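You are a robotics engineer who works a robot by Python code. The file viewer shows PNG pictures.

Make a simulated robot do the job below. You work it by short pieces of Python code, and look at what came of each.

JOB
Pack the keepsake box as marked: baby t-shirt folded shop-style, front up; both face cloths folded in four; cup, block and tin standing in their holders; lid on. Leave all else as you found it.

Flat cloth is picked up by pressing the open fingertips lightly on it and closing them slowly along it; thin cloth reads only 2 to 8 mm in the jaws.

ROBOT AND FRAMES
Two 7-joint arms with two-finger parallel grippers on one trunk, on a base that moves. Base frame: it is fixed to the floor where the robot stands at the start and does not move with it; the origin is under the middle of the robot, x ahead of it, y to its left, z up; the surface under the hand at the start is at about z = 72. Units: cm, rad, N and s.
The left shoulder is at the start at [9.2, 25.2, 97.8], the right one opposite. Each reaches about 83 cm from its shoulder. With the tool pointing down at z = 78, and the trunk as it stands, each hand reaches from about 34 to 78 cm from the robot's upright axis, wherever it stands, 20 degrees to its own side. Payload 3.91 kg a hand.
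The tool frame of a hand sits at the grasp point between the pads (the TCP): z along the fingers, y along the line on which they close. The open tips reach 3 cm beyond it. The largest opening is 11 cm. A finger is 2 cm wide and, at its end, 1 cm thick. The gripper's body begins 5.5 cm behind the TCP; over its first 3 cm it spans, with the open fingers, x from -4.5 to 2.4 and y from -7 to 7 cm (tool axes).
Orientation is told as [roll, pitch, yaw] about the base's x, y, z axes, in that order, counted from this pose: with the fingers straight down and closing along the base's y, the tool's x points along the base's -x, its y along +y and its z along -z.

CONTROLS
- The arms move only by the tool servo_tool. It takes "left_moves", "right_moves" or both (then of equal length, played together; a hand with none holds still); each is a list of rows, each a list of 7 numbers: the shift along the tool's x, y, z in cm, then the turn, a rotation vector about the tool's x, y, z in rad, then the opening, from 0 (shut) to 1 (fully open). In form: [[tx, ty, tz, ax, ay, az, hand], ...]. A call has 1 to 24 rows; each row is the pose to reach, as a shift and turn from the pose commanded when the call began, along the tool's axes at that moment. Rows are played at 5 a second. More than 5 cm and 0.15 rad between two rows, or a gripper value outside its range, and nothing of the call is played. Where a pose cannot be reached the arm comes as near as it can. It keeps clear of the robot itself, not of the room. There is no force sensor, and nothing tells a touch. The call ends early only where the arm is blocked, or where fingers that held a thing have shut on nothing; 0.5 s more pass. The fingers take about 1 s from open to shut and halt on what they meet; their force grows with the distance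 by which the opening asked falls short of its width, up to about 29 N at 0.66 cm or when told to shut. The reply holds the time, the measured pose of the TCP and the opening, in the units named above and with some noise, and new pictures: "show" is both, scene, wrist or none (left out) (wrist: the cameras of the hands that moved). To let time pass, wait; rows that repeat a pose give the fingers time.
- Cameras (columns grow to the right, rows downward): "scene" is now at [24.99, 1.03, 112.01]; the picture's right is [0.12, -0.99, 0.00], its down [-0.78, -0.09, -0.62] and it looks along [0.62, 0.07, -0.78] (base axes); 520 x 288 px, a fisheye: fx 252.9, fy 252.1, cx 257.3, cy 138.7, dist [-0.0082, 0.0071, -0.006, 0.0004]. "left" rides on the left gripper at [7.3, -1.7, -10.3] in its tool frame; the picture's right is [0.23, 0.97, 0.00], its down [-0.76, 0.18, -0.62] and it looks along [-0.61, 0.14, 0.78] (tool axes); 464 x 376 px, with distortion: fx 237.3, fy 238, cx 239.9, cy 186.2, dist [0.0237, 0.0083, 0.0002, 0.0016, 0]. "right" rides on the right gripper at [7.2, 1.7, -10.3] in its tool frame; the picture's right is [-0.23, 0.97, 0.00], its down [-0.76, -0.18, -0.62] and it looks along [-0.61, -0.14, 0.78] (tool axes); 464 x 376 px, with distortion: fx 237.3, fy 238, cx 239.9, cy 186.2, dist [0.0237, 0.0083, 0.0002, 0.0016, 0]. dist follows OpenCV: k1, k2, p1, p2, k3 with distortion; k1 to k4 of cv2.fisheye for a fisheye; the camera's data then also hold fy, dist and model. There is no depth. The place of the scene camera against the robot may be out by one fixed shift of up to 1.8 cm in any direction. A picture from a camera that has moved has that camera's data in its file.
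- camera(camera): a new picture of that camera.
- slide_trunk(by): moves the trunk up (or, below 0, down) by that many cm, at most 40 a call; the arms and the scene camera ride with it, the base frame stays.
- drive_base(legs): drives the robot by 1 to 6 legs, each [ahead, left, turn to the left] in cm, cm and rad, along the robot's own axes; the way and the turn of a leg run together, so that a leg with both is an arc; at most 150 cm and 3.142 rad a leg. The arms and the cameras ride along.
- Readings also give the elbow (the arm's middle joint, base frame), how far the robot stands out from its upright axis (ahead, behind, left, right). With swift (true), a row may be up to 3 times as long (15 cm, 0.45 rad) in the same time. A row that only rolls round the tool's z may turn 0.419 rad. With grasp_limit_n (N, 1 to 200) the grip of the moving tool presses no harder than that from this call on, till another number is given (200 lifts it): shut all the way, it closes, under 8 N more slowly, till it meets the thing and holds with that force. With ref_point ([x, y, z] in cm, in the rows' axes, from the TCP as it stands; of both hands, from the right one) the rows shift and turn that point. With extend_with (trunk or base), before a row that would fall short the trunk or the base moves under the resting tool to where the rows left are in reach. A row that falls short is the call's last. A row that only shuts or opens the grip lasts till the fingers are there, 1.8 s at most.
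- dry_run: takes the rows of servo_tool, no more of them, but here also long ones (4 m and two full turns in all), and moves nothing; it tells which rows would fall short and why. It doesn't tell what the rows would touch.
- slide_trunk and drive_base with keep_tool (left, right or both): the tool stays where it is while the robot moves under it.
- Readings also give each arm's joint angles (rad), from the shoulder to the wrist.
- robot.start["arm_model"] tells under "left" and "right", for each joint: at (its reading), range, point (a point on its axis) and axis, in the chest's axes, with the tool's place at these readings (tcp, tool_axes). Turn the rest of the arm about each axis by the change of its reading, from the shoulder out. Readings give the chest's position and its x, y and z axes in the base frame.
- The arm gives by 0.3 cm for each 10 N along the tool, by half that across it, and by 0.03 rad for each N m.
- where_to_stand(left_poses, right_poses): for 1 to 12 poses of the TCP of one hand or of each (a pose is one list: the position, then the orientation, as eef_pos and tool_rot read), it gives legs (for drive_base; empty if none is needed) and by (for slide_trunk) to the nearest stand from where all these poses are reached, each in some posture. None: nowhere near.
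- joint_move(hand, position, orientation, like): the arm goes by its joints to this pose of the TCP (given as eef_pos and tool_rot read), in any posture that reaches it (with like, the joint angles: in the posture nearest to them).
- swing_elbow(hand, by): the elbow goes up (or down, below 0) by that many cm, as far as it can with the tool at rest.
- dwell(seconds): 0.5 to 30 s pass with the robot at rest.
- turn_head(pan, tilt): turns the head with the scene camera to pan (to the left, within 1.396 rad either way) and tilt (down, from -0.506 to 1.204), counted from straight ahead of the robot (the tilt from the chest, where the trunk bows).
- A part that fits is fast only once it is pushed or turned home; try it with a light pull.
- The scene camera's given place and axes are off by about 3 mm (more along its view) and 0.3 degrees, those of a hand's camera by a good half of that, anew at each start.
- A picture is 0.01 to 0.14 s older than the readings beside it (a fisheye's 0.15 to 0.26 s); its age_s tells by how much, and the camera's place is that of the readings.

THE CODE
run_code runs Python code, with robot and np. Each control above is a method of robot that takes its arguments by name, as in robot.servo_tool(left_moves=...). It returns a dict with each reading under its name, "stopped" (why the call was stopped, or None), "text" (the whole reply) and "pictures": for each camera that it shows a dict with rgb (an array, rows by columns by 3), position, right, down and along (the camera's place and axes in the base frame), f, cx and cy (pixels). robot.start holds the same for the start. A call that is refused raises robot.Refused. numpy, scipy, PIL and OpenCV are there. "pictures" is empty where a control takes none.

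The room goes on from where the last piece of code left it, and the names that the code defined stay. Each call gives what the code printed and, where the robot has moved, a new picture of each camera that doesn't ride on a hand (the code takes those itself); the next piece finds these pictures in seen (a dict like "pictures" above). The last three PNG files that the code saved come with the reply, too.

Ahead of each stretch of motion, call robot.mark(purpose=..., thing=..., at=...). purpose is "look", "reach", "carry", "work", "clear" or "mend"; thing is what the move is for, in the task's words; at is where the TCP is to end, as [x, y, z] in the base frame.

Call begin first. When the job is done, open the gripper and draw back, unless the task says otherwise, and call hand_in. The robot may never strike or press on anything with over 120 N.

Request:
begin()

```text
The code runs in /workdir/runs/start0.
time_s: 0.0
left_eef_pos: [40.92, 43.68, 96.49]
left_tool_rot: [0.005, 0.007, 0.0]
left_gripper_width: 11.0
left_joint angles: [2.679, 1.393, -1.522, 1.955, 1.855, -2.012, 0.628]
left_elbow: [17.11, 57.4, 101.9]
right_eef_pos: [48.38, 0.47, 97.24]
right_tool_rot: [0.002, -0.009, 0.002]
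right_gripper_width: 11.0
right_joint angles: [2.616, 0.197, -1.517, 1.539, -1.189, 1.707, -1.763]
right_elbow: [39.8, -28.82, 110.9]
trunk travel left (down, up): [-23.6, 27.8]
robot x, y, heading: [-0.31, -0.35, 0.004]
stands out: [53.0, 32.0, 64.0, 35.0]
chest position: [7.64, -0.0, 98.95]
chest axes: [[0.7992, 0.0, -0.6011], [0.0, 1.0, 0.0], [0.6011, 0.0, 0.7992]]
head pan, tilt: [0.119, 0.897]
at 0 s; pictures: scene
```

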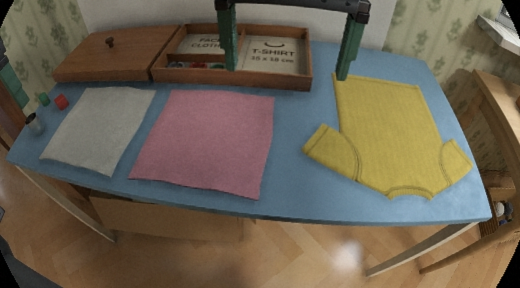

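```python
import numpy as np, cv2, json
from PIL import Image
print(robot.start.keys())
print(robot.start['text'] if 'text' in robot.start else '')
for k,v in robot.start['pictures'].items():
    print(k,{a:(b if a!='rgb' else b.shape) for a,b in v.items()})
print(robot.start['arm_model'])
def save(p,name,s=2):
    im=Image.fromarray(p['rgb']); im=im.resize((im.width*s,im.height*s),Image.LANCZOS); im.save(name)
P={}
for c in ['scene','left','right']:
    r=robot.camera(camera=c)
    P[c]=r['pictures'][c]
    save(P[c],c+'.png',3 if c=='scene' else 2)
    print(c,{a:(b if a!='rgb' else b.shape) for a,b in P[c].items()})
```

```text
dict_keys(['stopped', 'text', 'time_s', 'left_eef_pos', 'left_tool_rot', 'left_gripper_width', 'left_joint angles', 'left_elbow', 'right_eef_pos', 'right_tool_rot', 'right_gripper_width', 'right_joint angles', 'right_elbow', 'trunk travel left (down, up)', 'robot x, y, heading', 'stands out', 'chest position', 'chest axes', 'head pan, tilt', 'pictures', 'arm_model'])
time_s: 0.0
left_eef_pos: [40.92, 43.68, 96.49]
left_tool_rot: [0.005, 0.007, 0.0]
left_gripper_width: 11.0
left_joint angles: [2.679, 1.393, -1.522, 1.955, 1.855, -2.012, 0.628]
left_elbow: [17.11, 57.4, 101.9]
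right_eef_pos: [48.38, 0.47, 97.24]
right_tool_rot: [0.002, -0.009, 0.002]
right_gripper_width: 11.0
right_joint angles: [2.616, 0.197, -1.517, 1.539, -1.189, 1.707, -1.763]
right_elbow: [39.8, -28.82, 110.9]
trunk travel left (down, up): [-23.6, 27.8]
robot x, y, heading: [-0.31, -0.35, 0.004]
stands out: [53.0, 32.0, 64.0, 35.0]
chest position: [7.64, -0.0, 98.95]
chest axes: [[0.7992, 0.0, -0.6011], [0.0, 1.0, 0.0], [0.6011, 0.0, 0.7992]]
head pan, tilt: [0.119, 0.897]
scene {'position': array([ 24.99,   1.03, 112.01]), 'right': array([ 0.1181, -0.993 ,  0.    ]), 'down': array([-0.7755, -0.0922, -0.6245]), 'along': array([ 0.6202,  0.0738, -0.781 ]), 'f': 252.9, 'cx': 257.3, 'cy': 138.7, 'fy': 252.1, 'dist': array([-0.0082,  0.0071, -0.006 ,  0.0004]), 'model': 'fisheye', 'age_s': 0.209, 'rgb': (288, 520, 3)}
right {'position': array([ 40.99,   2.12, 107.57]), 'right': array([0.2269, 0.9739, 0.0026]), 'down': array([ 0.7559, -0.1779,  0.63  ]), 'along': array([ 0.614 , -0.1409, -0.7766]), 'f': 237.3, 'cx': 239.9, 'cy': 186.2, 'fy': 238.0, 'dist': array([0.0237, 0.0083, 0.0002, 0.0016, 0.    ]), 'model': 'radial', 'age_s': 0.13, 'rgb': (376, 464, 3)}
left {'position': array([ 33.82,  41.88, 106.84]), 'right': array([-0.227 ,  0.9739,  0.0062]), 'down': array([0.7661, 0.1747, 0.6185]), 'along': array([ 0.6012,  0.1451, -0.7858]), 'f': 237.3, 'cx': 239.9, 'cy': 186.2, 'fy': 238.0, 'dist': array([0.0237, 0.0083, 0.0002, 0.0016, 0.    ]), 'model': 'radial', 'age_s': 0.101, 'rgb': (376, 464, 3)}
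{'left': {'at': [2.6796, 1.39277, -1.5214, 1.95477, 1.85546, -2.01236, 0.62762], 'range': [[-1.15192, 2.96706], [-0.40143, 2.56563], [-2.56563, 2.56563], [0.03491, 2.51327], [-2.86234, 2.86234], [-2.00713, 2.00713], [-3.00197, 3.00197]], 'point': [[2.0, 18.2, 0.0], [2.0, 25.2, 0.0], [2.79, 35.03, 1.58], [5.81, 57.42, 7.98], [9.77, 54.73, 17.08], [16.78, 43.6, 33.31], [20.05, 43.63, 28.89]], 'axis': [[0.0, -1.0, 0.0], [-0.8952, 0.0, 0.4457], [-0.0789, -0.9842, -0.1586], [0.9158, -0.0088, -0.4016], [-0.3356, 0.5327, -0.7769], [-0.469, -0.8098, -0.3526], [-0.5952, -0.0052, 0.8035]], 'slides': [False, False, False, False, False, False, False], 'tcp': [28.09, 43.7, 18.04], 'tool_axes': [[-0.8035, -0.0006, -0.5952], [-0.0035, 1.0, 0.0038], [0.5952, 0.0052, -0.8035]]}, 'right': {'at': [2.6159, 0.19635, -1.51617, 1.53938, -1.18805, 1.70658, -1.76261], 'range': [[-1.15192, 2.96706], [-0.40143, 2.56563], [-2.56563, 2.56563], [0.03491, 2.51327], [-2.86234, 2.86234], [-2.00713, 2.00713], [-3.00197, 3.00197]], 'point': [[2.0, -18.2, 0.0], [2.0, -25.2, 0.0], [6.91, -27.15, 8.47], [18.53, -28.76, 28.82], [20.65, -19.87, 33.53], [22.03, 0.45, 38.18], [25.38, 0.45, 33.82]], 'axis': [[0.0, -1.0, 0.0], [0.865, 0.0, -0.5019], [0.4922, -0.1951, 0.8483], [-0.869, -0.0536, 0.4919], [0.066, 0.9727, 0.2225], [-0.7795, 0.1895, -0.5971], [0.6083, 0.0011, -0.7937]], 'slides': [False, False, False, False, False, False, False], 'tcp': [33.59, 0.47, 23.1], 'tool_axes': [[-0.7937, -0.0011, -0.6083], [-0.0016, 1.0, 0.0002], [0.6083, 0.0011, -0.7937]]}}
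scene {'position': array([ 24.99,   1.03, 112.01]), 'right': array([ 0.1181, -0.993 ,  0.    ]), 'down': array([-0.7755, -0.0922, -0.6245]), 'along': array([ 0.6202,  0.0738, -0.781 ]), 'f': 252.9, 'cx': 257.3, 'cy': 138.7, 'fy': 252.1, 'dist': array([-0.0082,  0.0071, -0.006 ,  0.0004]), 'model': 'fisheye', 'age_s': 0.209, 'rgb': (288, 520, 3)}
left {'position': array([ 33.82,  41.88, 106.84]), 'right': array([-0.227 ,  0.9739,  0.0062]), 'down': array([0.7661, 0.1747, 0.6185]), 'along': array([ 0.6012,  0.1451, -0.7858]), 'f': 237.3, 'cx': 239.9, 'cy': 186.2, 'fy': 238.0, 'dist': array([0.0237, 0.0083, 0.0002, 0.0016, 0.    ]), 'model': 'radial', 'age_s': 0.101, 'rgb': (376, 464, 3)}
right {'position': array([ 40.99,   2.12, 107.57]), 'right': array([0.2269, 0.9739, 0.0026]), 'down': array([ 0.7559, -0.1779,  0.63  ]), 'along': array([ 0.614 , -0.1409, -0.7766]), 'f': 237.3, 'cx': 239.9, 'cy': 186.2, 'fy': 238.0, 'dist': array([0.0237, 0.0083, 0.0002, 0.0016, 0.    ]), 'model': 'radial', 'age_s': 0.13, 'rgb': (376, 464, 3)}
at 0 s; pictures: scene.png, left.png, right.png
```

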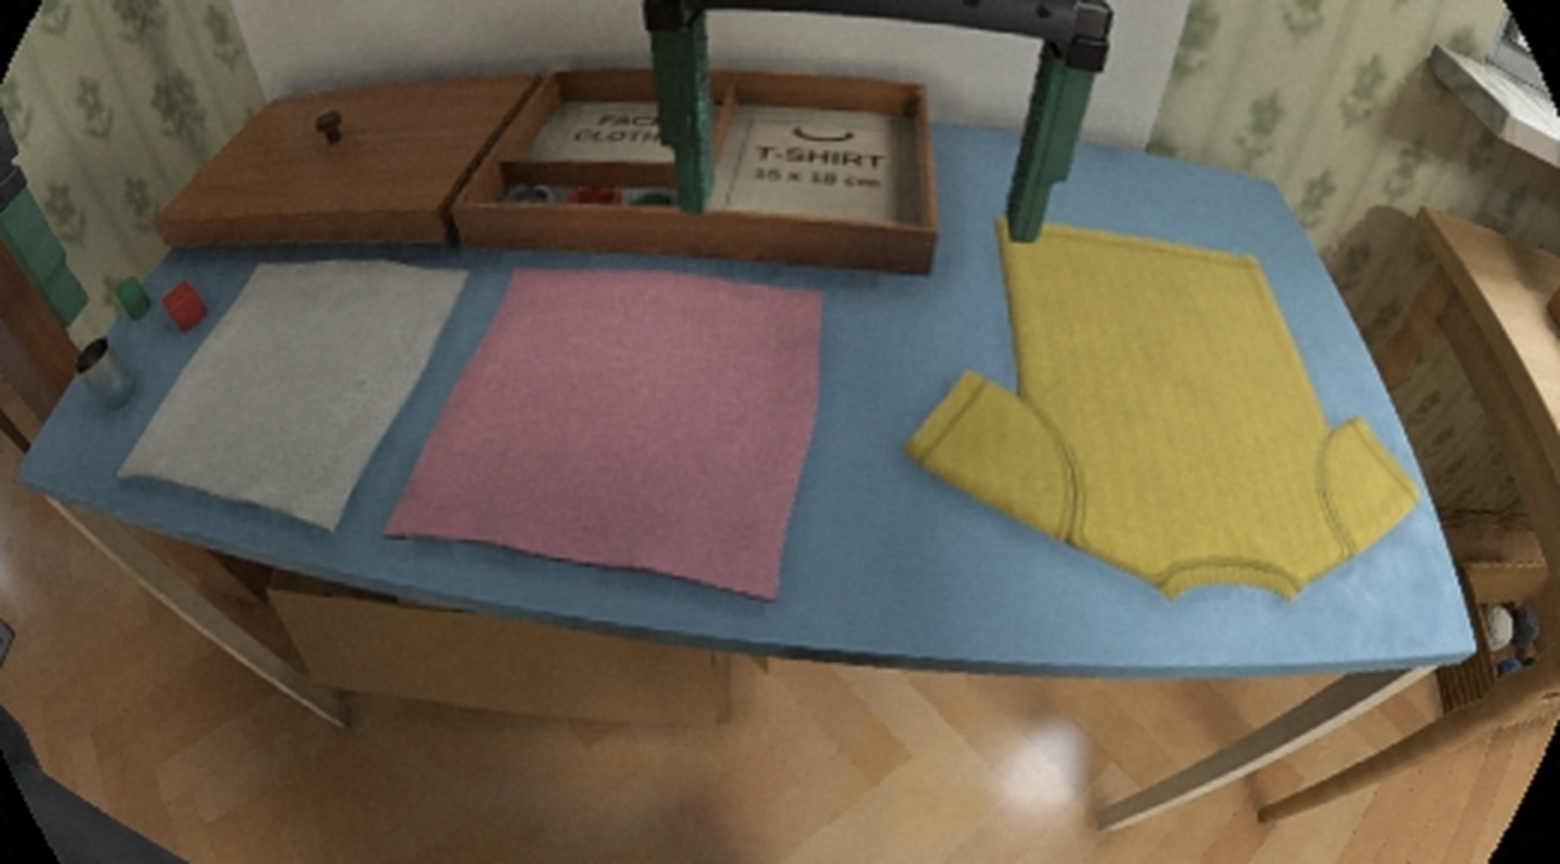

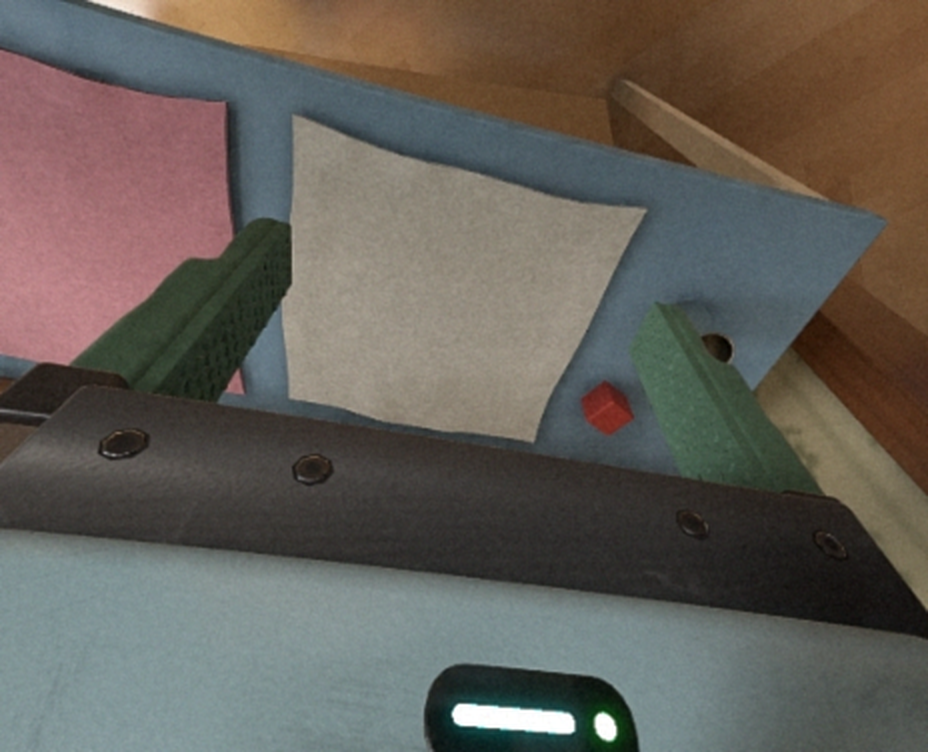

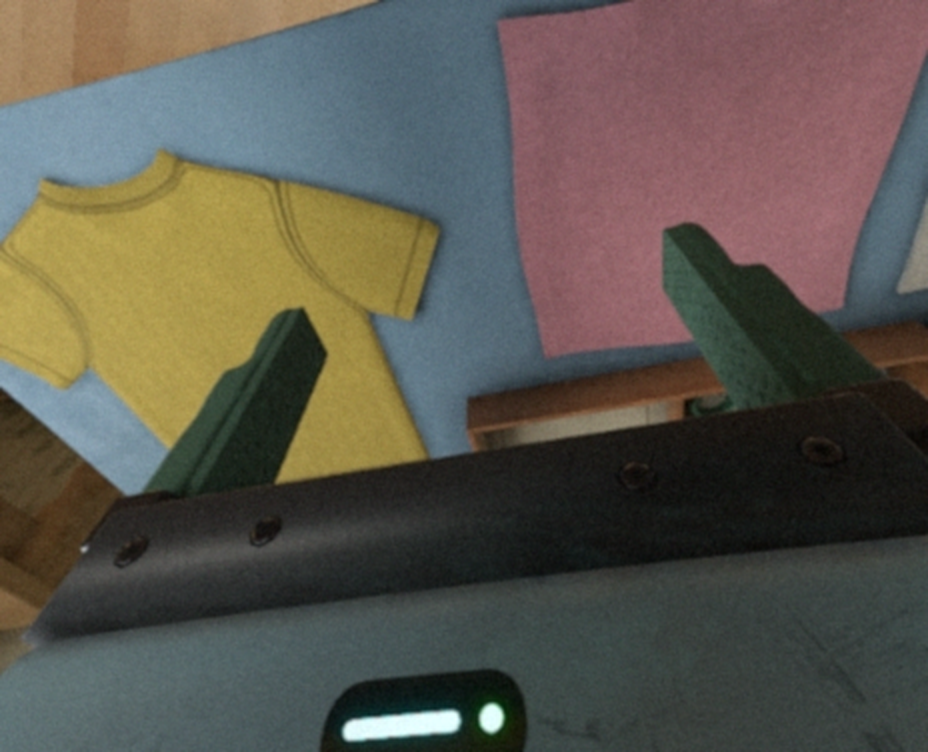

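```python
from scipy.spatial.transform import Rotation as Rot
def proj(p,X):
    X=np.asarray(X,float); sh=X.shape[:-1]; D=X.reshape(-1,3)-p['position']
    x=D@p['right']; y=D@p['down']; z=D@p['along']
    k=p['dist']
    if p['model']=='fisheye':
        r=np.hypot(x,y); th=np.arctan2(r,z)
        td=th*(1+k[0]*th**2+k[1]*th**4+k[2]*th**6+k[3]*th**8)
        s=td/np.maximum(r,1e-9); u=x*s; v=y*s
    else:
        zz=np.where(z>1e-3,z,1e-3); a=x/zz; b=y/zz; r2=a*a+b*b
        rad=1+k[0]*r2+k[1]*r2**2+k[4]*r2**3
        u=a*rad+2*k[2]*a*b+k[3]*(r2+2*a*a); v=b*rad+k[2]*(r2+2*b*b)+2*k[3]*a*b
        u=np.where(z>1e-3,u,1e4)
    return np.stack([u*p['f']+p['cx'],v*p['fy']+p['cy']],-1).reshape(*sh,2)
def ray(p,u,v):
    K=np.array([[p['f'],0,p['cx']],[0,p['fy'],p['cy']],[0,0,1]])
    if p['model']=='fisheye':
        a=(u-p['cx'])/p['f']; b=(v-p['cy'])/p['fy']; td=np.hypot(a,b); th=td; k=p['dist']
        for i in range(20): th=td/(1+k[0]*th**2+k[1]*th**4+k[2]*th**6+k[3]*th**8)
        s=np.sin(th)/max(td,1e-9); d=np.array([a*s,b*s,np.cos(th)])
    else:
        q=cv2.undistortPoints(np.array([[[u,v]]],float),K,np.array(p['dist'],float))[0,0]; d=np.array([q[0],q[1],1])
    d=d[0]*p['right']+d[1]*p['down']+d[2]*p['along']; return d/np.linalg.norm(d)
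def onz(p,u,v,z=72,s=1):
    if s!=1: u=(u+.5)/s-.5; v=(v+.5)/s-.5
    d=ray(p,u,v); return p['position']+d*(z-p['position'][2])/d[2]
def tri(obs):
    A=np.zeros((3,3)); b=np.zeros(3); R=[]
    for p,u,v,s in obs:
        d=ray(p,(u+.5)/s-.5,(v+.5)/s-.5); M=np.eye(3)-np.outer(d,d); A+=M; b+=M@p['position']; R.append((M,p['position']))
    X=np.linalg.solve(A,b); return X.round(2),[round(float(np.linalg.norm(M@(X-o))),2) for M,o in R]
def ortho(p,name,xr,yr,z=72,ppc=10,grid=5,marks=None):
    # picture: up=+x, left=+y
    xs=xr[1]-np.arange(int((xr[1]-xr[0])*ppc))/ppc; ys=yr[1]-np.arange(int((yr[1]-yr[0])*ppc))/ppc
    X=np.stack(list(np.meshgrid(xs,ys,indexing='ij'))+[np.full((len(xs),len(ys)),float(z))],-1)
    uv=proj(p,X).astype(np.float32)
    im=cv2.remap(np.ascontiguousarray(p['rgb']),uv[...,0],uv[...,1],cv2.INTER_CUBIC)
    raw=im.copy()
    if grid:
        ov=im.copy()
        for x in np.arange(np.ceil(xr[0]/grid)*grid,xr[1],grid):
            r=int(round((xr[1]-x)*ppc)); cv2.line(ov,(0,r),(im.shape[1],r),(255,255,255),1)
        for y in np.arange(np.ceil(yr[0]/grid)*grid,yr[1],grid):
            c=int(round((yr[1]-y)*ppc)); cv2.line(ov,(c,0),(c,im.shape[0]),(255,255,255),1)
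        im=cv2.addWeighted(ov,.25,im,.75,0)
        for x in np.arange(np.ceil(xr[0]/grid)*grid,xr[1],grid):
            r=int(round((xr[1]-x)*ppc)); cv2.putText(im,'%g'%x,(2,r-2),0,.45,(255,255,0),1)
        for y in np.arange(np.ceil(yr[0]/grid)*grid,yr[1],grid):
            c=int(round((yr[1]-y)*ppc)); cv2.putText(im,'%g'%y,(c+2,12),0,.45,(255,255,0),1)
    for m in (marks or []):
        cv2.drawMarker(im,(int(round((yr[1]-m[1])*ppc)),int(round((xr[1]-m[0])*ppc))),(255,0,0),cv2.MARKER_CROSS,12,1)
    if name: Image.fromarray(im).save(name)
    return raw
def avgpic(c,n=6):
    ps=[robot.camera(camera=c)['pictures'][c] for i in range(n)]
    p=dict(ps[-1]); p['rgb']=np.clip(np.mean([q['rgb'].astype(float) for q in ps],0)+.5,0,255).astype(np.uint8)
    for k in ['position','right','down','along']: p[k]=np.mean([q[k] for q in ps],0)
    return p
P0={c:avgpic(c) for c in ['scene','left','right']}
ortho(P0['scene'],'o1.png',(25,100),(-65,85),72,10)
ortho(P0['left'],'o2.png',(25,85),(0,90),72,12)
ortho(P0['right'],'o3.png',(25,85),(-60,40),72,12)
```

```text
at 0 s; pictures: o1.png, o2.png, o3.png
```

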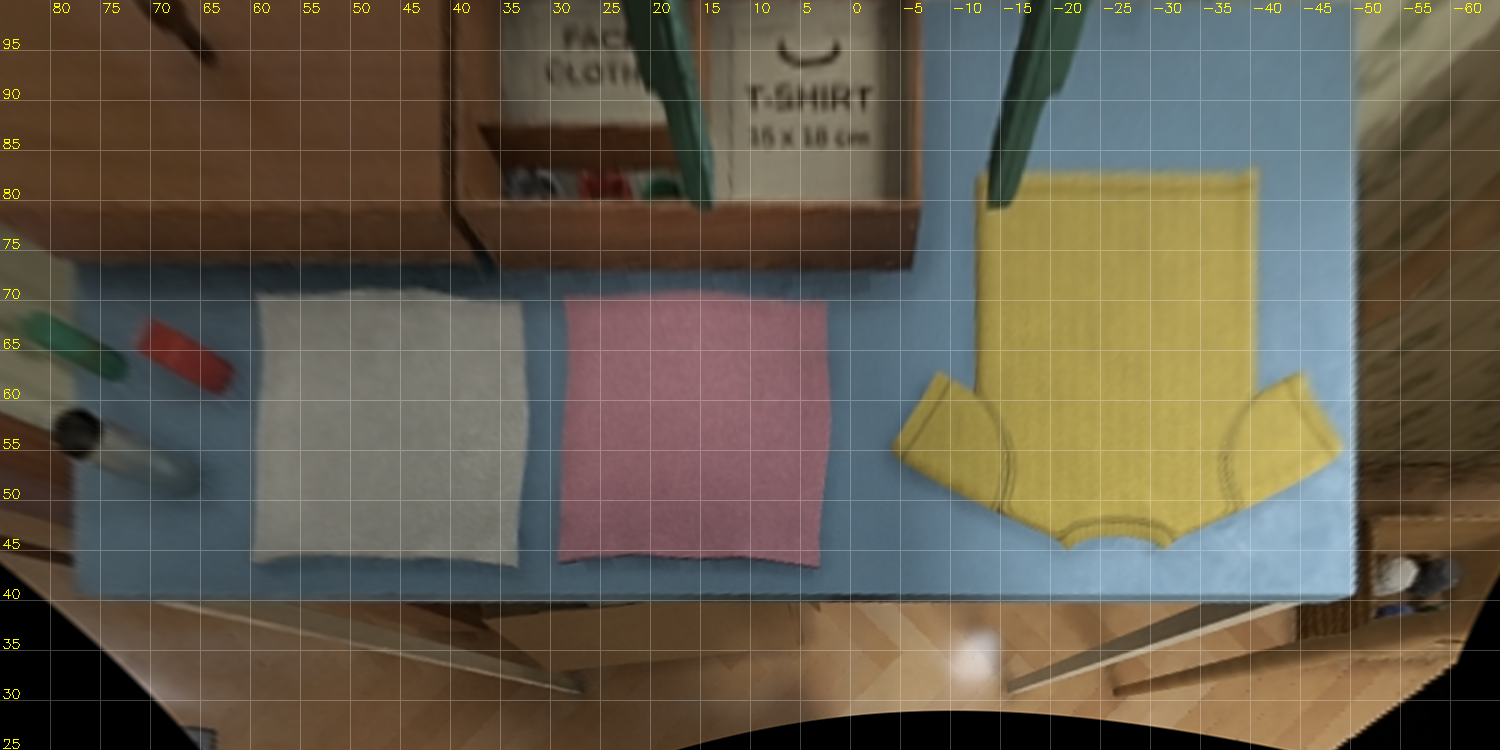

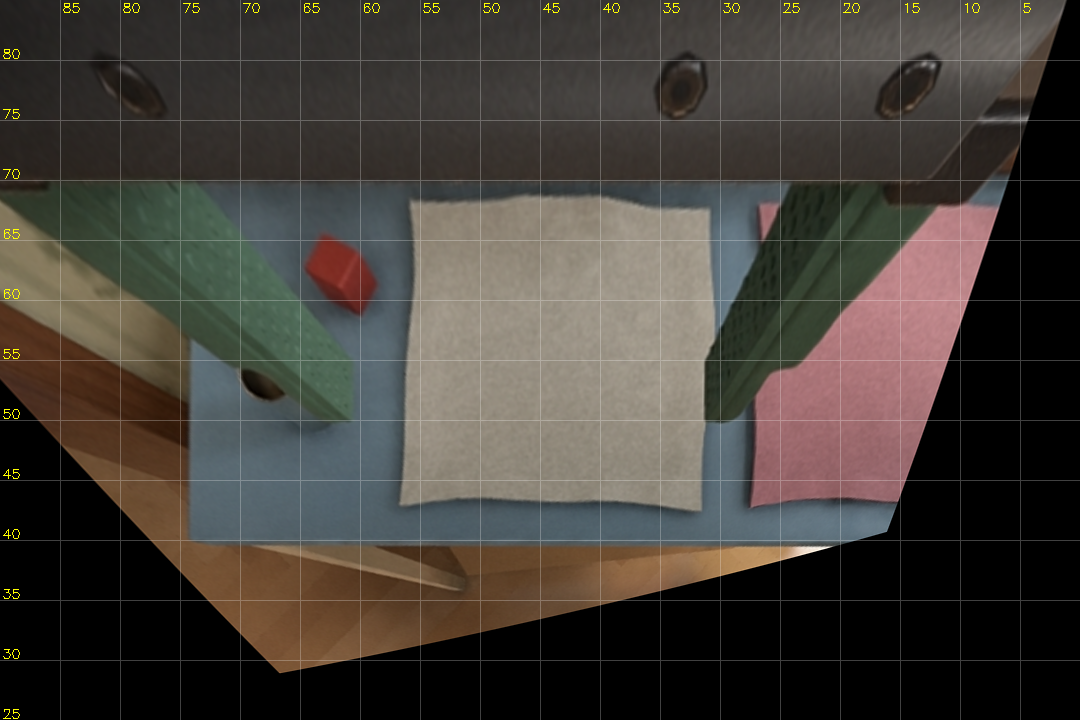

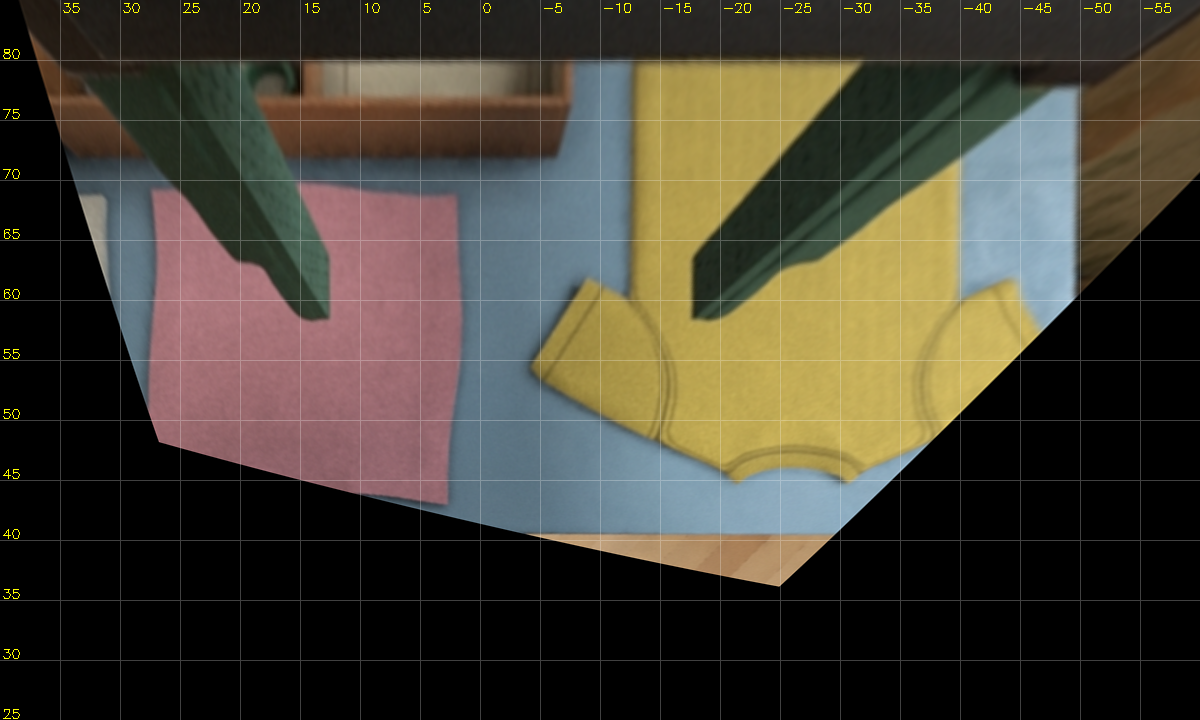

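```python
from scipy.optimize import least_squares
def o2pix(p,c,r,x1,y1,ppc,z=72): return proj(p,np.array([x1-r/ppc,y1-c/ppc,z]))
S=lambda c,r:o2pix(P0['scene'],c,r,100,85,10)
L=lambda c,r:o2pix(P0['left'],c,r,85,90,12)
R_=lambda c,r:o2pix(P0['right'],c,r,85,40,12)
cor=[(S(256,294),'left',L(410,200)),(S(523,302),'left',L(710,209)),(S(518,567),'left',L(701,511)),(S(251,562),'left',L(400,506)),
(S(565,297),'left',L(758,203)),(S(558,562),'left',L(751,507)),
(S(565,297),'right',R_(151,190)),(S(828,303),'right',R_(457,196)),(S(820,567),'right',R_(447,504)),
(S(939,372),'right',R_(589,278)),(S(892,451),'right',R_(530,367)),(S(1067,549),'right',R_(737,483)),(S(1167,548),'right',R_(850,483)),(S(1303,373),'right',R_(1015,279))]
def res(q):
    ps=dict(P0['scene']); ps['position']=ps['position']+q[:3]
    out=[]
    for s,c,h in cor:
        out+=list((onz(ps,*s,z=q[3])-onz(P0[c],*h,z=q[3]))[:2])
    return np.array(out)
f=least_squares(res,[0,0,0,72]); print(f.x, f.fun.reshape(-1,2).round(2))
print(tri([(P0['left'],*L(758,203),1),(P0['right'],*R_(151,190),1)]))
im=Image.fromarray(P0['scene']['rgb']).crop((130,10,330,110)).resize((1600,800),Image.LANCZOS); im.save('a.png')
im=Image.fromarray(P0['scene']['rgb']).crop((0,10,180,170)).resize((1260,1120),Image.LANCZOS); im.save('b.png')
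```

```text
[ 0.20752575 -0.46163925 -1.57079807 72.17879137] [[ 0.66  0.62]
 [ 0.64 -0.04]
 [ 0.34 -0.3 ]
 [ 0.4   0.27]
 [ 0.62 -0.07]
 [ 0.48  0.02]
 [-0.49 -0.45]
 [-0.57 -0.23]
 [-0.28 -0.3 ]
 [-0.37  0.1 ]
 [-0.55 -0.3 ]
 [-0.3   0.13]
 [-0.2  -0.06]
 [-0.38  0.61]]
(array([68.34, 26.91, 72.35]), [0.43, 0.43])
at 0 s; pictures: a.png, b.png
```

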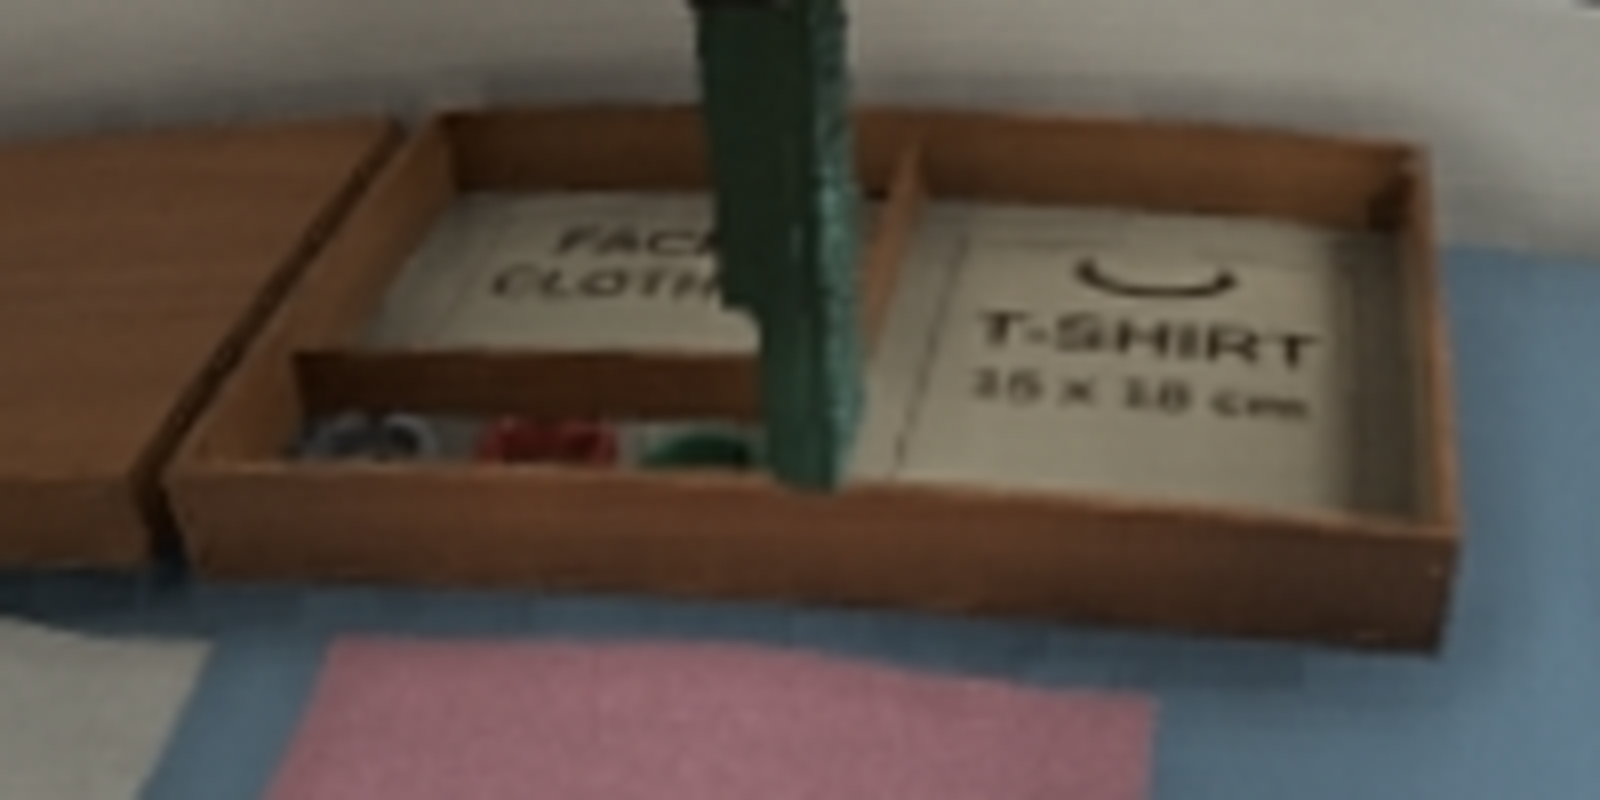

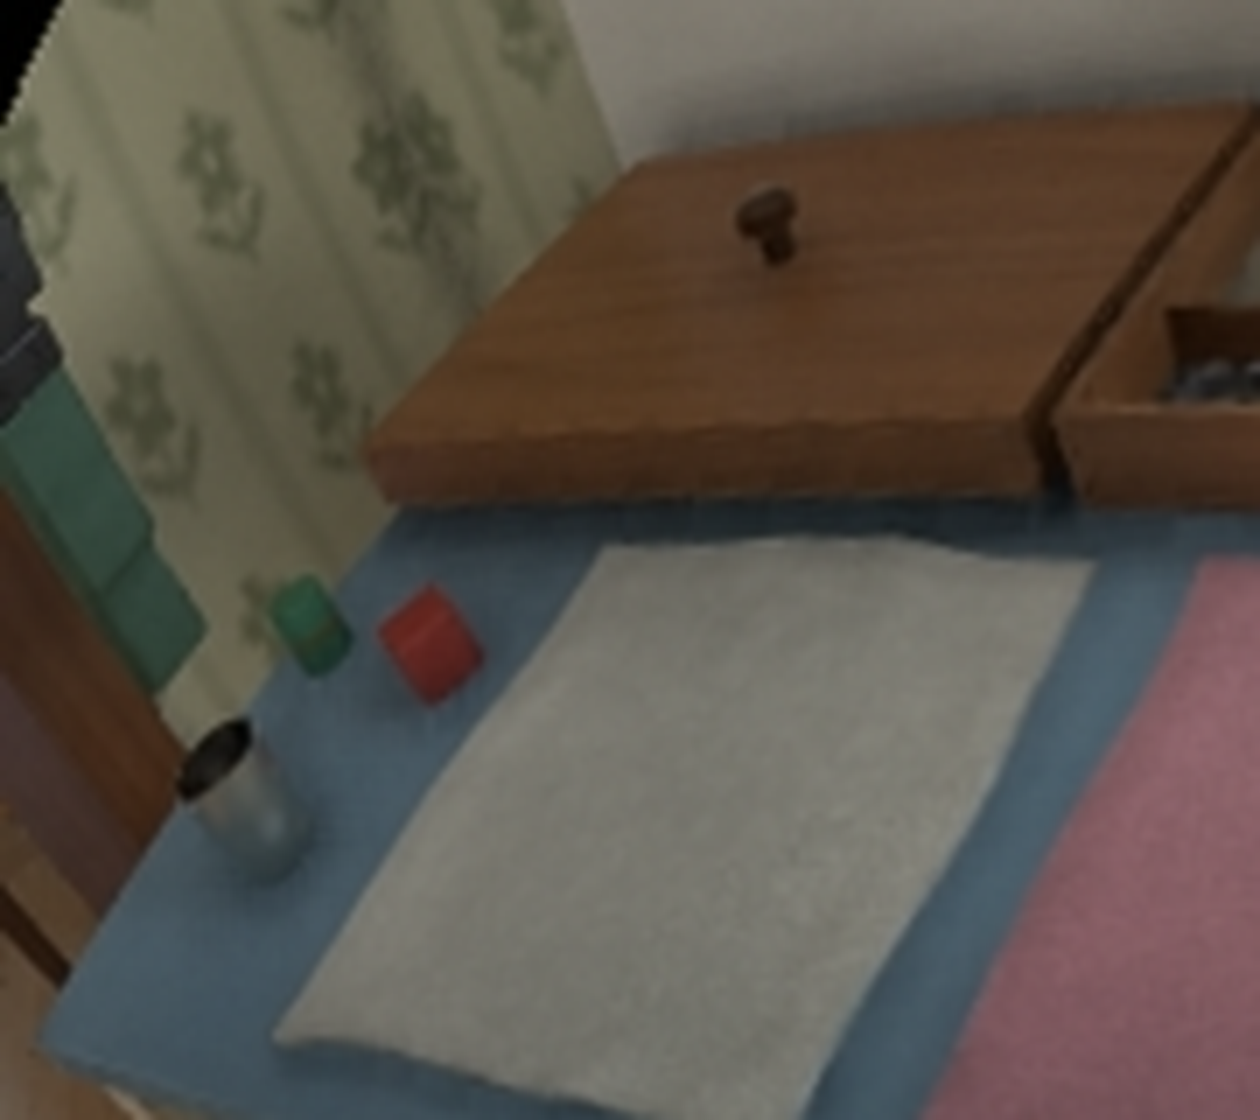

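```python
SH=np.array([0.2,-0.46,-1.57])
def fix(p):
    p=dict(p)
    if p['model']=='fisheye' and not p.get('fixed'): p['position']=p['position']+SH; p['fixed']=True
    return p
S0=fix(P0['scene'])
A=lambda u,v:(130+(u+.5)/8-.5,10+(v+.5)/8-.5)
B=lambda u,v:((u+.5)/7-.5,10+(v+.5)/7-.5)
print('box near-right bottom',onz(S0,*A(1440,655),72),'near-left bottom',onz(S0,*A(197,578),72))
for z in [75.5,76,76.5,77,77.5]:
    print(z,[onz(S0,*A(*q),z)[:2].round(1) for q in [(1460,535),(165,478),(1425,147),(440,112)]])
print('lid bottom',onz(S0,*B(390,500),72),onz(S0,*B(1040,495),72))
for z in [74,74.5,75,75.5,76]:
    print(z,[onz(S0,*B(*q),z)[:2].round(1) for q in [(368,450),(1025,412),(640,162),(1245,103),(778,258)]])
ortho(S0,'o1.png',(35,110),(-55,80),72.2,11)
ortho(S0,'o2.png',(65,110),(-15,85),76.5,14)
for pos in [[90,3,76],[95,23,76],[80,-20,75],[76,30,78],[86,55,79]]:
    print(pos,robot.where_to_stand(right_poses=[pos+[0,0,0]])['text'] , '|', robot.where_to_stand(left_poses=[pos+[0,0,0]])['text'])
```

```text
box near-right bottom [71.42266156 -6.36948298 72.        ] near-left bottom [71.49975195 33.22455198 72.        ]
75.5 [array([72.8, -6.5]), array([72.3, 33.8]), array([98.8, -6.5]), array([98.8, 33.6])]
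76 [array([72.1, -6.4]), array([71.7, 33.3]), array([97.7, -6.4]), array([97.7, 33.1])]
76.5 [array([71.4, -6.3]), array([71. , 32.8]), array([96.7, -6.3]), array([96.7, 32.7])]
77 [array([70.7, -6.2]), array([70.3, 32.3]), array([95.6, -6.2]), array([95.6, 32.2])]
77.5 [array([70.1, -6.1]), array([69.6, 31.9]), array([94.6, -6.1]), array([94.6, 31.7])]
lid bottom [72.69206182 75.66115572 72.        ] [72.10512603 35.39261375 72.        ]
74 [array([74.3, 77.7]), array([74.8, 36.7]), array([101.8,  78.7]), array([101.6,  37.6]), array([88.3, 58.3])]
74.5 [array([73.6, 76.6]), array([74.1, 36.3]), array([100.7,  77.7]), array([100.5,  37.1]), array([87.4, 57.5])]
75 [array([73. , 75.6]), array([73.4, 35.8]), array([99.7, 76.6]), array([99.5, 36.6]), array([86.6, 56.7])]
75.5 [array([72.3, 74.5]), array([72.7, 35.3]), array([98.6, 75.5]), array([98.4, 36.1]), array([85.7, 55.9])]
76 [array([71.6, 73.5]), array([72.1, 34.8]), array([97.6, 74.4]), array([97.4, 35.6]), array([84.8, 55.1])]
[90, 3, 76] legs: [[22.5, 15.0, 0.0], [0.0, 0.0, 0.262]]
by: -10.0 | legs: [[30.0, -15.0, 0.0]]
by: 0.0
[95, 23, 76] legs: [[22.5, 7.5, 0.0], [0.0, 0.0, 1.047]]
by: 0.0 | legs: [[30.0, -7.5, 0.0], [0.0, 0.0, -0.262]]
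by: 0.0
[80, -20, 75] legs: [[22.5, 0.0, 0.0]]
by: 0.0 | legs: [[22.5, -15.0, 0.0], [0.0, 0.0, -0.262]]
by: 0.0
[76, 30, 78] legs: [[22.5, 22.5, 0.0], [0.0, 0.0, 0.262]]
by: 0.0 | legs: [[15.0, 0.0, 0.0]]
by: -10.0
[86, 55, 79] legs: [[15.0, 37.5, 0.0], [0.0, 0.0, 1.047]]
by: 0.0 | legs: [[22.5, 15.0, 0.0], [0.0, 0.0, -0.262]]
by: 0.0
at 0 s; pictures: scene, o1.png, o2.png
```

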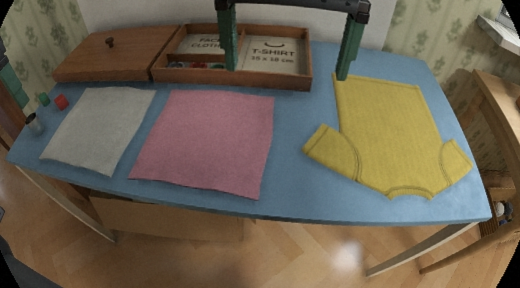

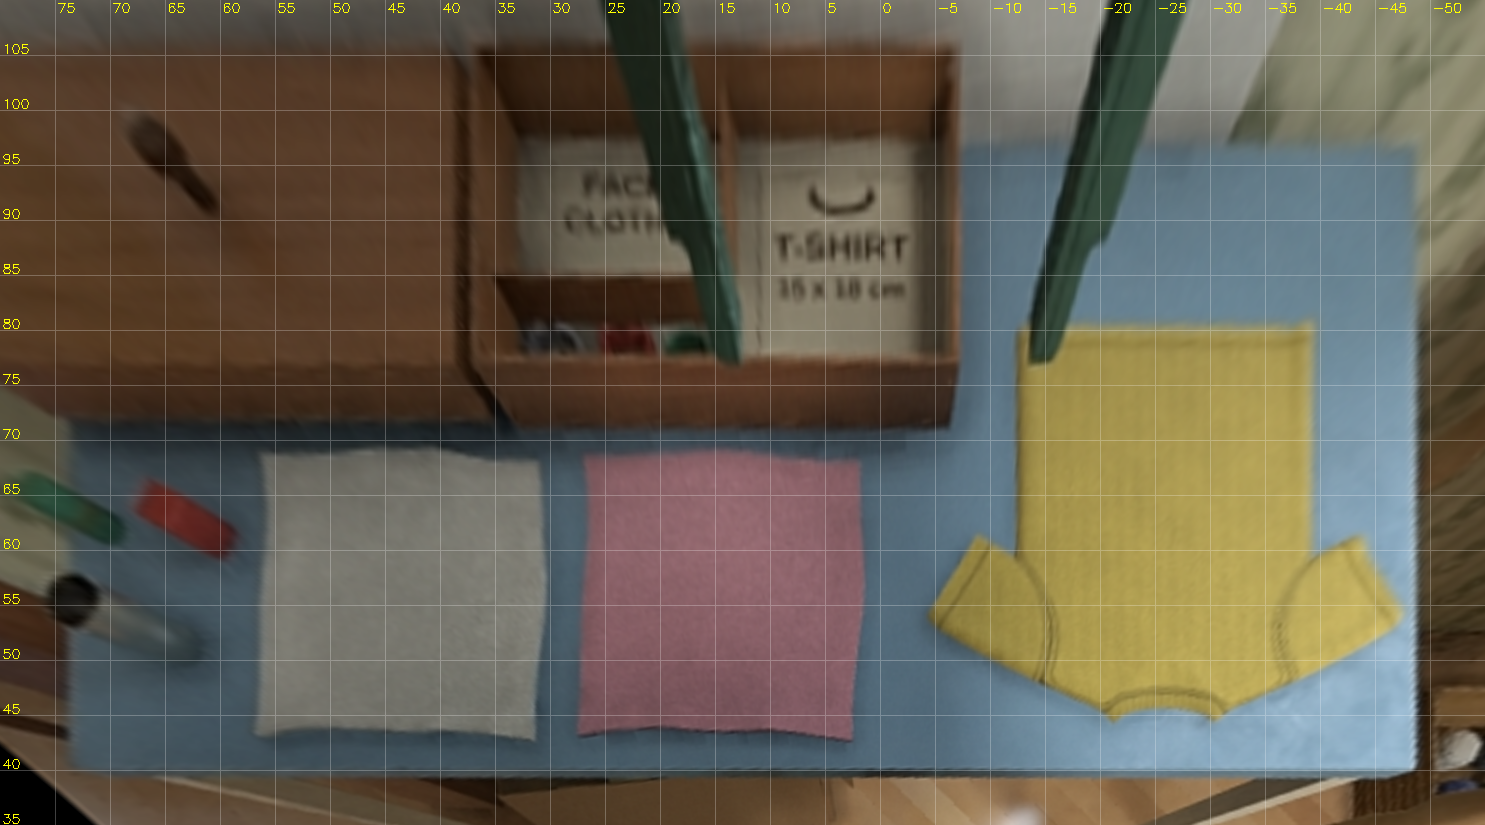

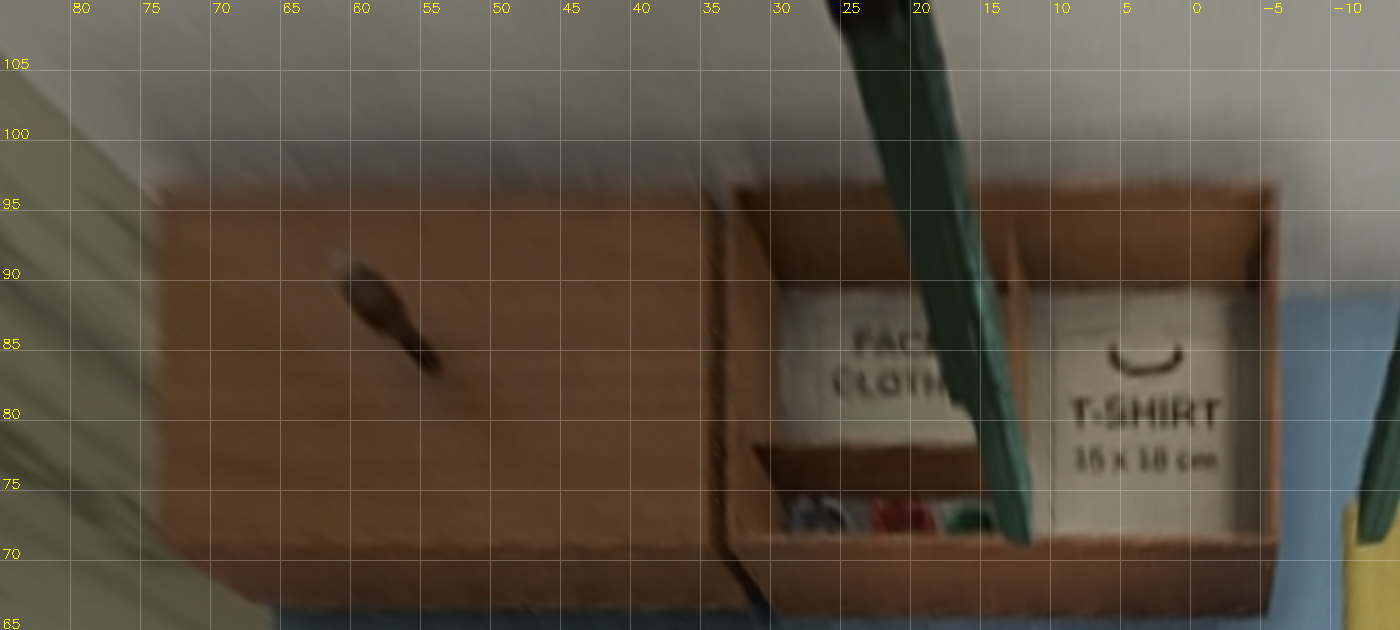

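```python
for n,q in dict(chairleg=(1262,820),tlegR=(1100,828),tlegL=(345,725),cardR=(725,722),cardL=(320,690),basket=(1445,710)).items():
    print(n,onz(S0,*q,z=0,s=3).round(1))
for z in [45,60,72,85]:
    print(z,[onz(S0,*q,z=z,s=3).round(0) for q in [(1422,210),(1558,400),(1558,260),(1558,680)]])
R0=np.diag([-1.,1,-1])
def Rm(rpy): return Rot.from_euler('xyz',rpy).as_matrix()@R0
def rpy(R): return Rot.from_matrix(R@R0.T).as_euler('xyz')
AM=robot.start['arm_model']
def fk(h,q,st):
    m=AM[h]; R=np.eye(3); t=np.zeros(3); pts=[]
    for i in range(7):
        a=np.array(m['axis'][i]); p=np.array(m['point'][i])
        pts.append(R@p+t)
        Ri=Rot.from_rotvec(a/np.linalg.norm(a)*(q[i]-m['at'][i])).as_matrix()
        t=t+R@(p-Ri@p); R=R@Ri
    C=np.array(st['chest axes']).T; c=np.array(st['chest position'])
    return C@(R@np.array(m['tcp'])+t)+c, C@R@np.array(m['tool_axes']).T, np.array([C@p+c for p in pts])
for h in ['left','right']:
    p,R,pts=fk(h,robot.start[h+'_joint angles'],robot.start); print(h,p.round(2),rpy(R).round(3)); print(pts.round(1))
r=robot.dry_run(right_moves=[[-5,0,10,0,0,0,1]]); print({k:v for k,v in r.items()})
r=robot.where_to_stand(left_poses=[[79,-13.5,75,0,0,0],[79,-23,75,0,0,0]],right_poses=[[57,-8,75,0,0,0],[57,-28,75,0,0,0]]); print(r)
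```

```text
chairleg [ 40.6 -75.7   0. ]
tlegR [ 41.4 -46.    0. ]
tlegL [41.4 72.   0. ]
cardR [54.8 11.2  0. ]
cardL [45.9 79.1  0. ]
basket [  56.3 -126.     0. ]
45 [array([ 154., -132.,   45.]), array([  99., -140.,   45.]), array([ 154., -192.,   45.]), array([  45., -102.,   45.])]
60 [array([ 124., -101.,   60.]), array([  82., -108.,   60.]), array([ 125., -148.,   60.]), array([ 40., -79.,  60.])]
72 [array([101., -77.,  72.]), array([ 68., -82.,  72.]), array([ 101., -113.,   72.]), array([ 37., -60.,  72.])]
85 [array([ 75., -51.,  85.]), array([ 54., -54.,  85.]), array([ 75., -74.,  85.]), array([ 33., -39.,  85.])]
left [40.93 43.71 96.44] [0.005 0.008 0.001]
[[  9.2  18.2  97.7]
 [  9.2  25.2  97.7]
 [ 10.8  35.   98.5]
 [ 17.1  57.4 101.8]
 [ 25.7  54.7 106.7]
 [ 41.1  43.6 115.4]
 [ 41.   43.6 109.9]]
right [48.42  0.42 97.21] [ 0.   -0.01  0.  ]
[[  9.2 -18.2  97.7]
 [  9.2 -25.2  97.7]
 [ 18.3 -27.2 101.6]
 [ 39.8 -28.8 110.8]
 [ 44.3 -19.9 113.3]
 [ 48.2   0.4 116.2]
 [ 48.3   0.4 110.7]]
{'stopped': None, 'text': 'every row is in reach', 'every row is in reach': '', 'pictures': {}}
{'stopped': None, 'text': 'legs: [[22.5, -15.0, 0.0], [0.0, 0.0, -0.262]]\nby: 0.0', 'legs': [[22.5, -15.0, 0.0], [0.0, 0.0, -0.262]], 'by': 0.0, 'pictures': {}}
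at 0 s; pictures: scene
```

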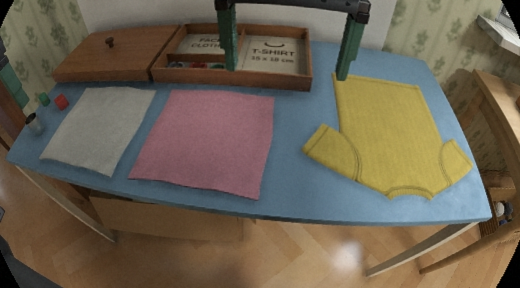

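```python
robot.mark(purpose='look',thing='floor and table legs before driving',at=robot.start['right_eef_pos'])
r=robot.turn_head(pan=-0.35,tilt=1.2); print(r['text'])
S1=fix(avgpic('scene',4)); save(S1,'a.png',3)
ortho(S1,'o1.png',(-30,90),(-110,70),0,6,10)
```

```text
time_s: 1.3
left_eef_pos: [40.92, 43.69, 96.49]
left_tool_rot: [0.005, 0.007, 0.0]
left_gripper_width: 11.0
left_joint angles: [2.679, 1.393, -1.522, 1.955, 1.855, -2.012, 0.628]
left_elbow: [17.11, 57.4, 101.9]
right_eef_pos: [48.38, 0.47, 97.24]
right_tool_rot: [0.002, -0.009, 0.002]
right_gripper_width: 11.0
right_joint angles: [2.616, 0.197, -1.517, 1.539, -1.189, 1.707, -1.763]
right_elbow: [39.8, -28.82, 110.9]
trunk travel left (down, up): [-23.6, 27.8]
robot x, y, heading: [-0.31, -0.35, 0.004]
stands out: [53.0, 32.0, 64.0, 35.0]
chest position: [7.64, -0.0, 98.95]
chest axes: [[0.7992, 0.0, -0.6011], [0.0, 1.0, 0.0], [0.6011, 0.0, 0.7992]]
head pan, tilt: [-0.353, 1.199]
at 1 s; pictures: scene, a.png, o1.png
```

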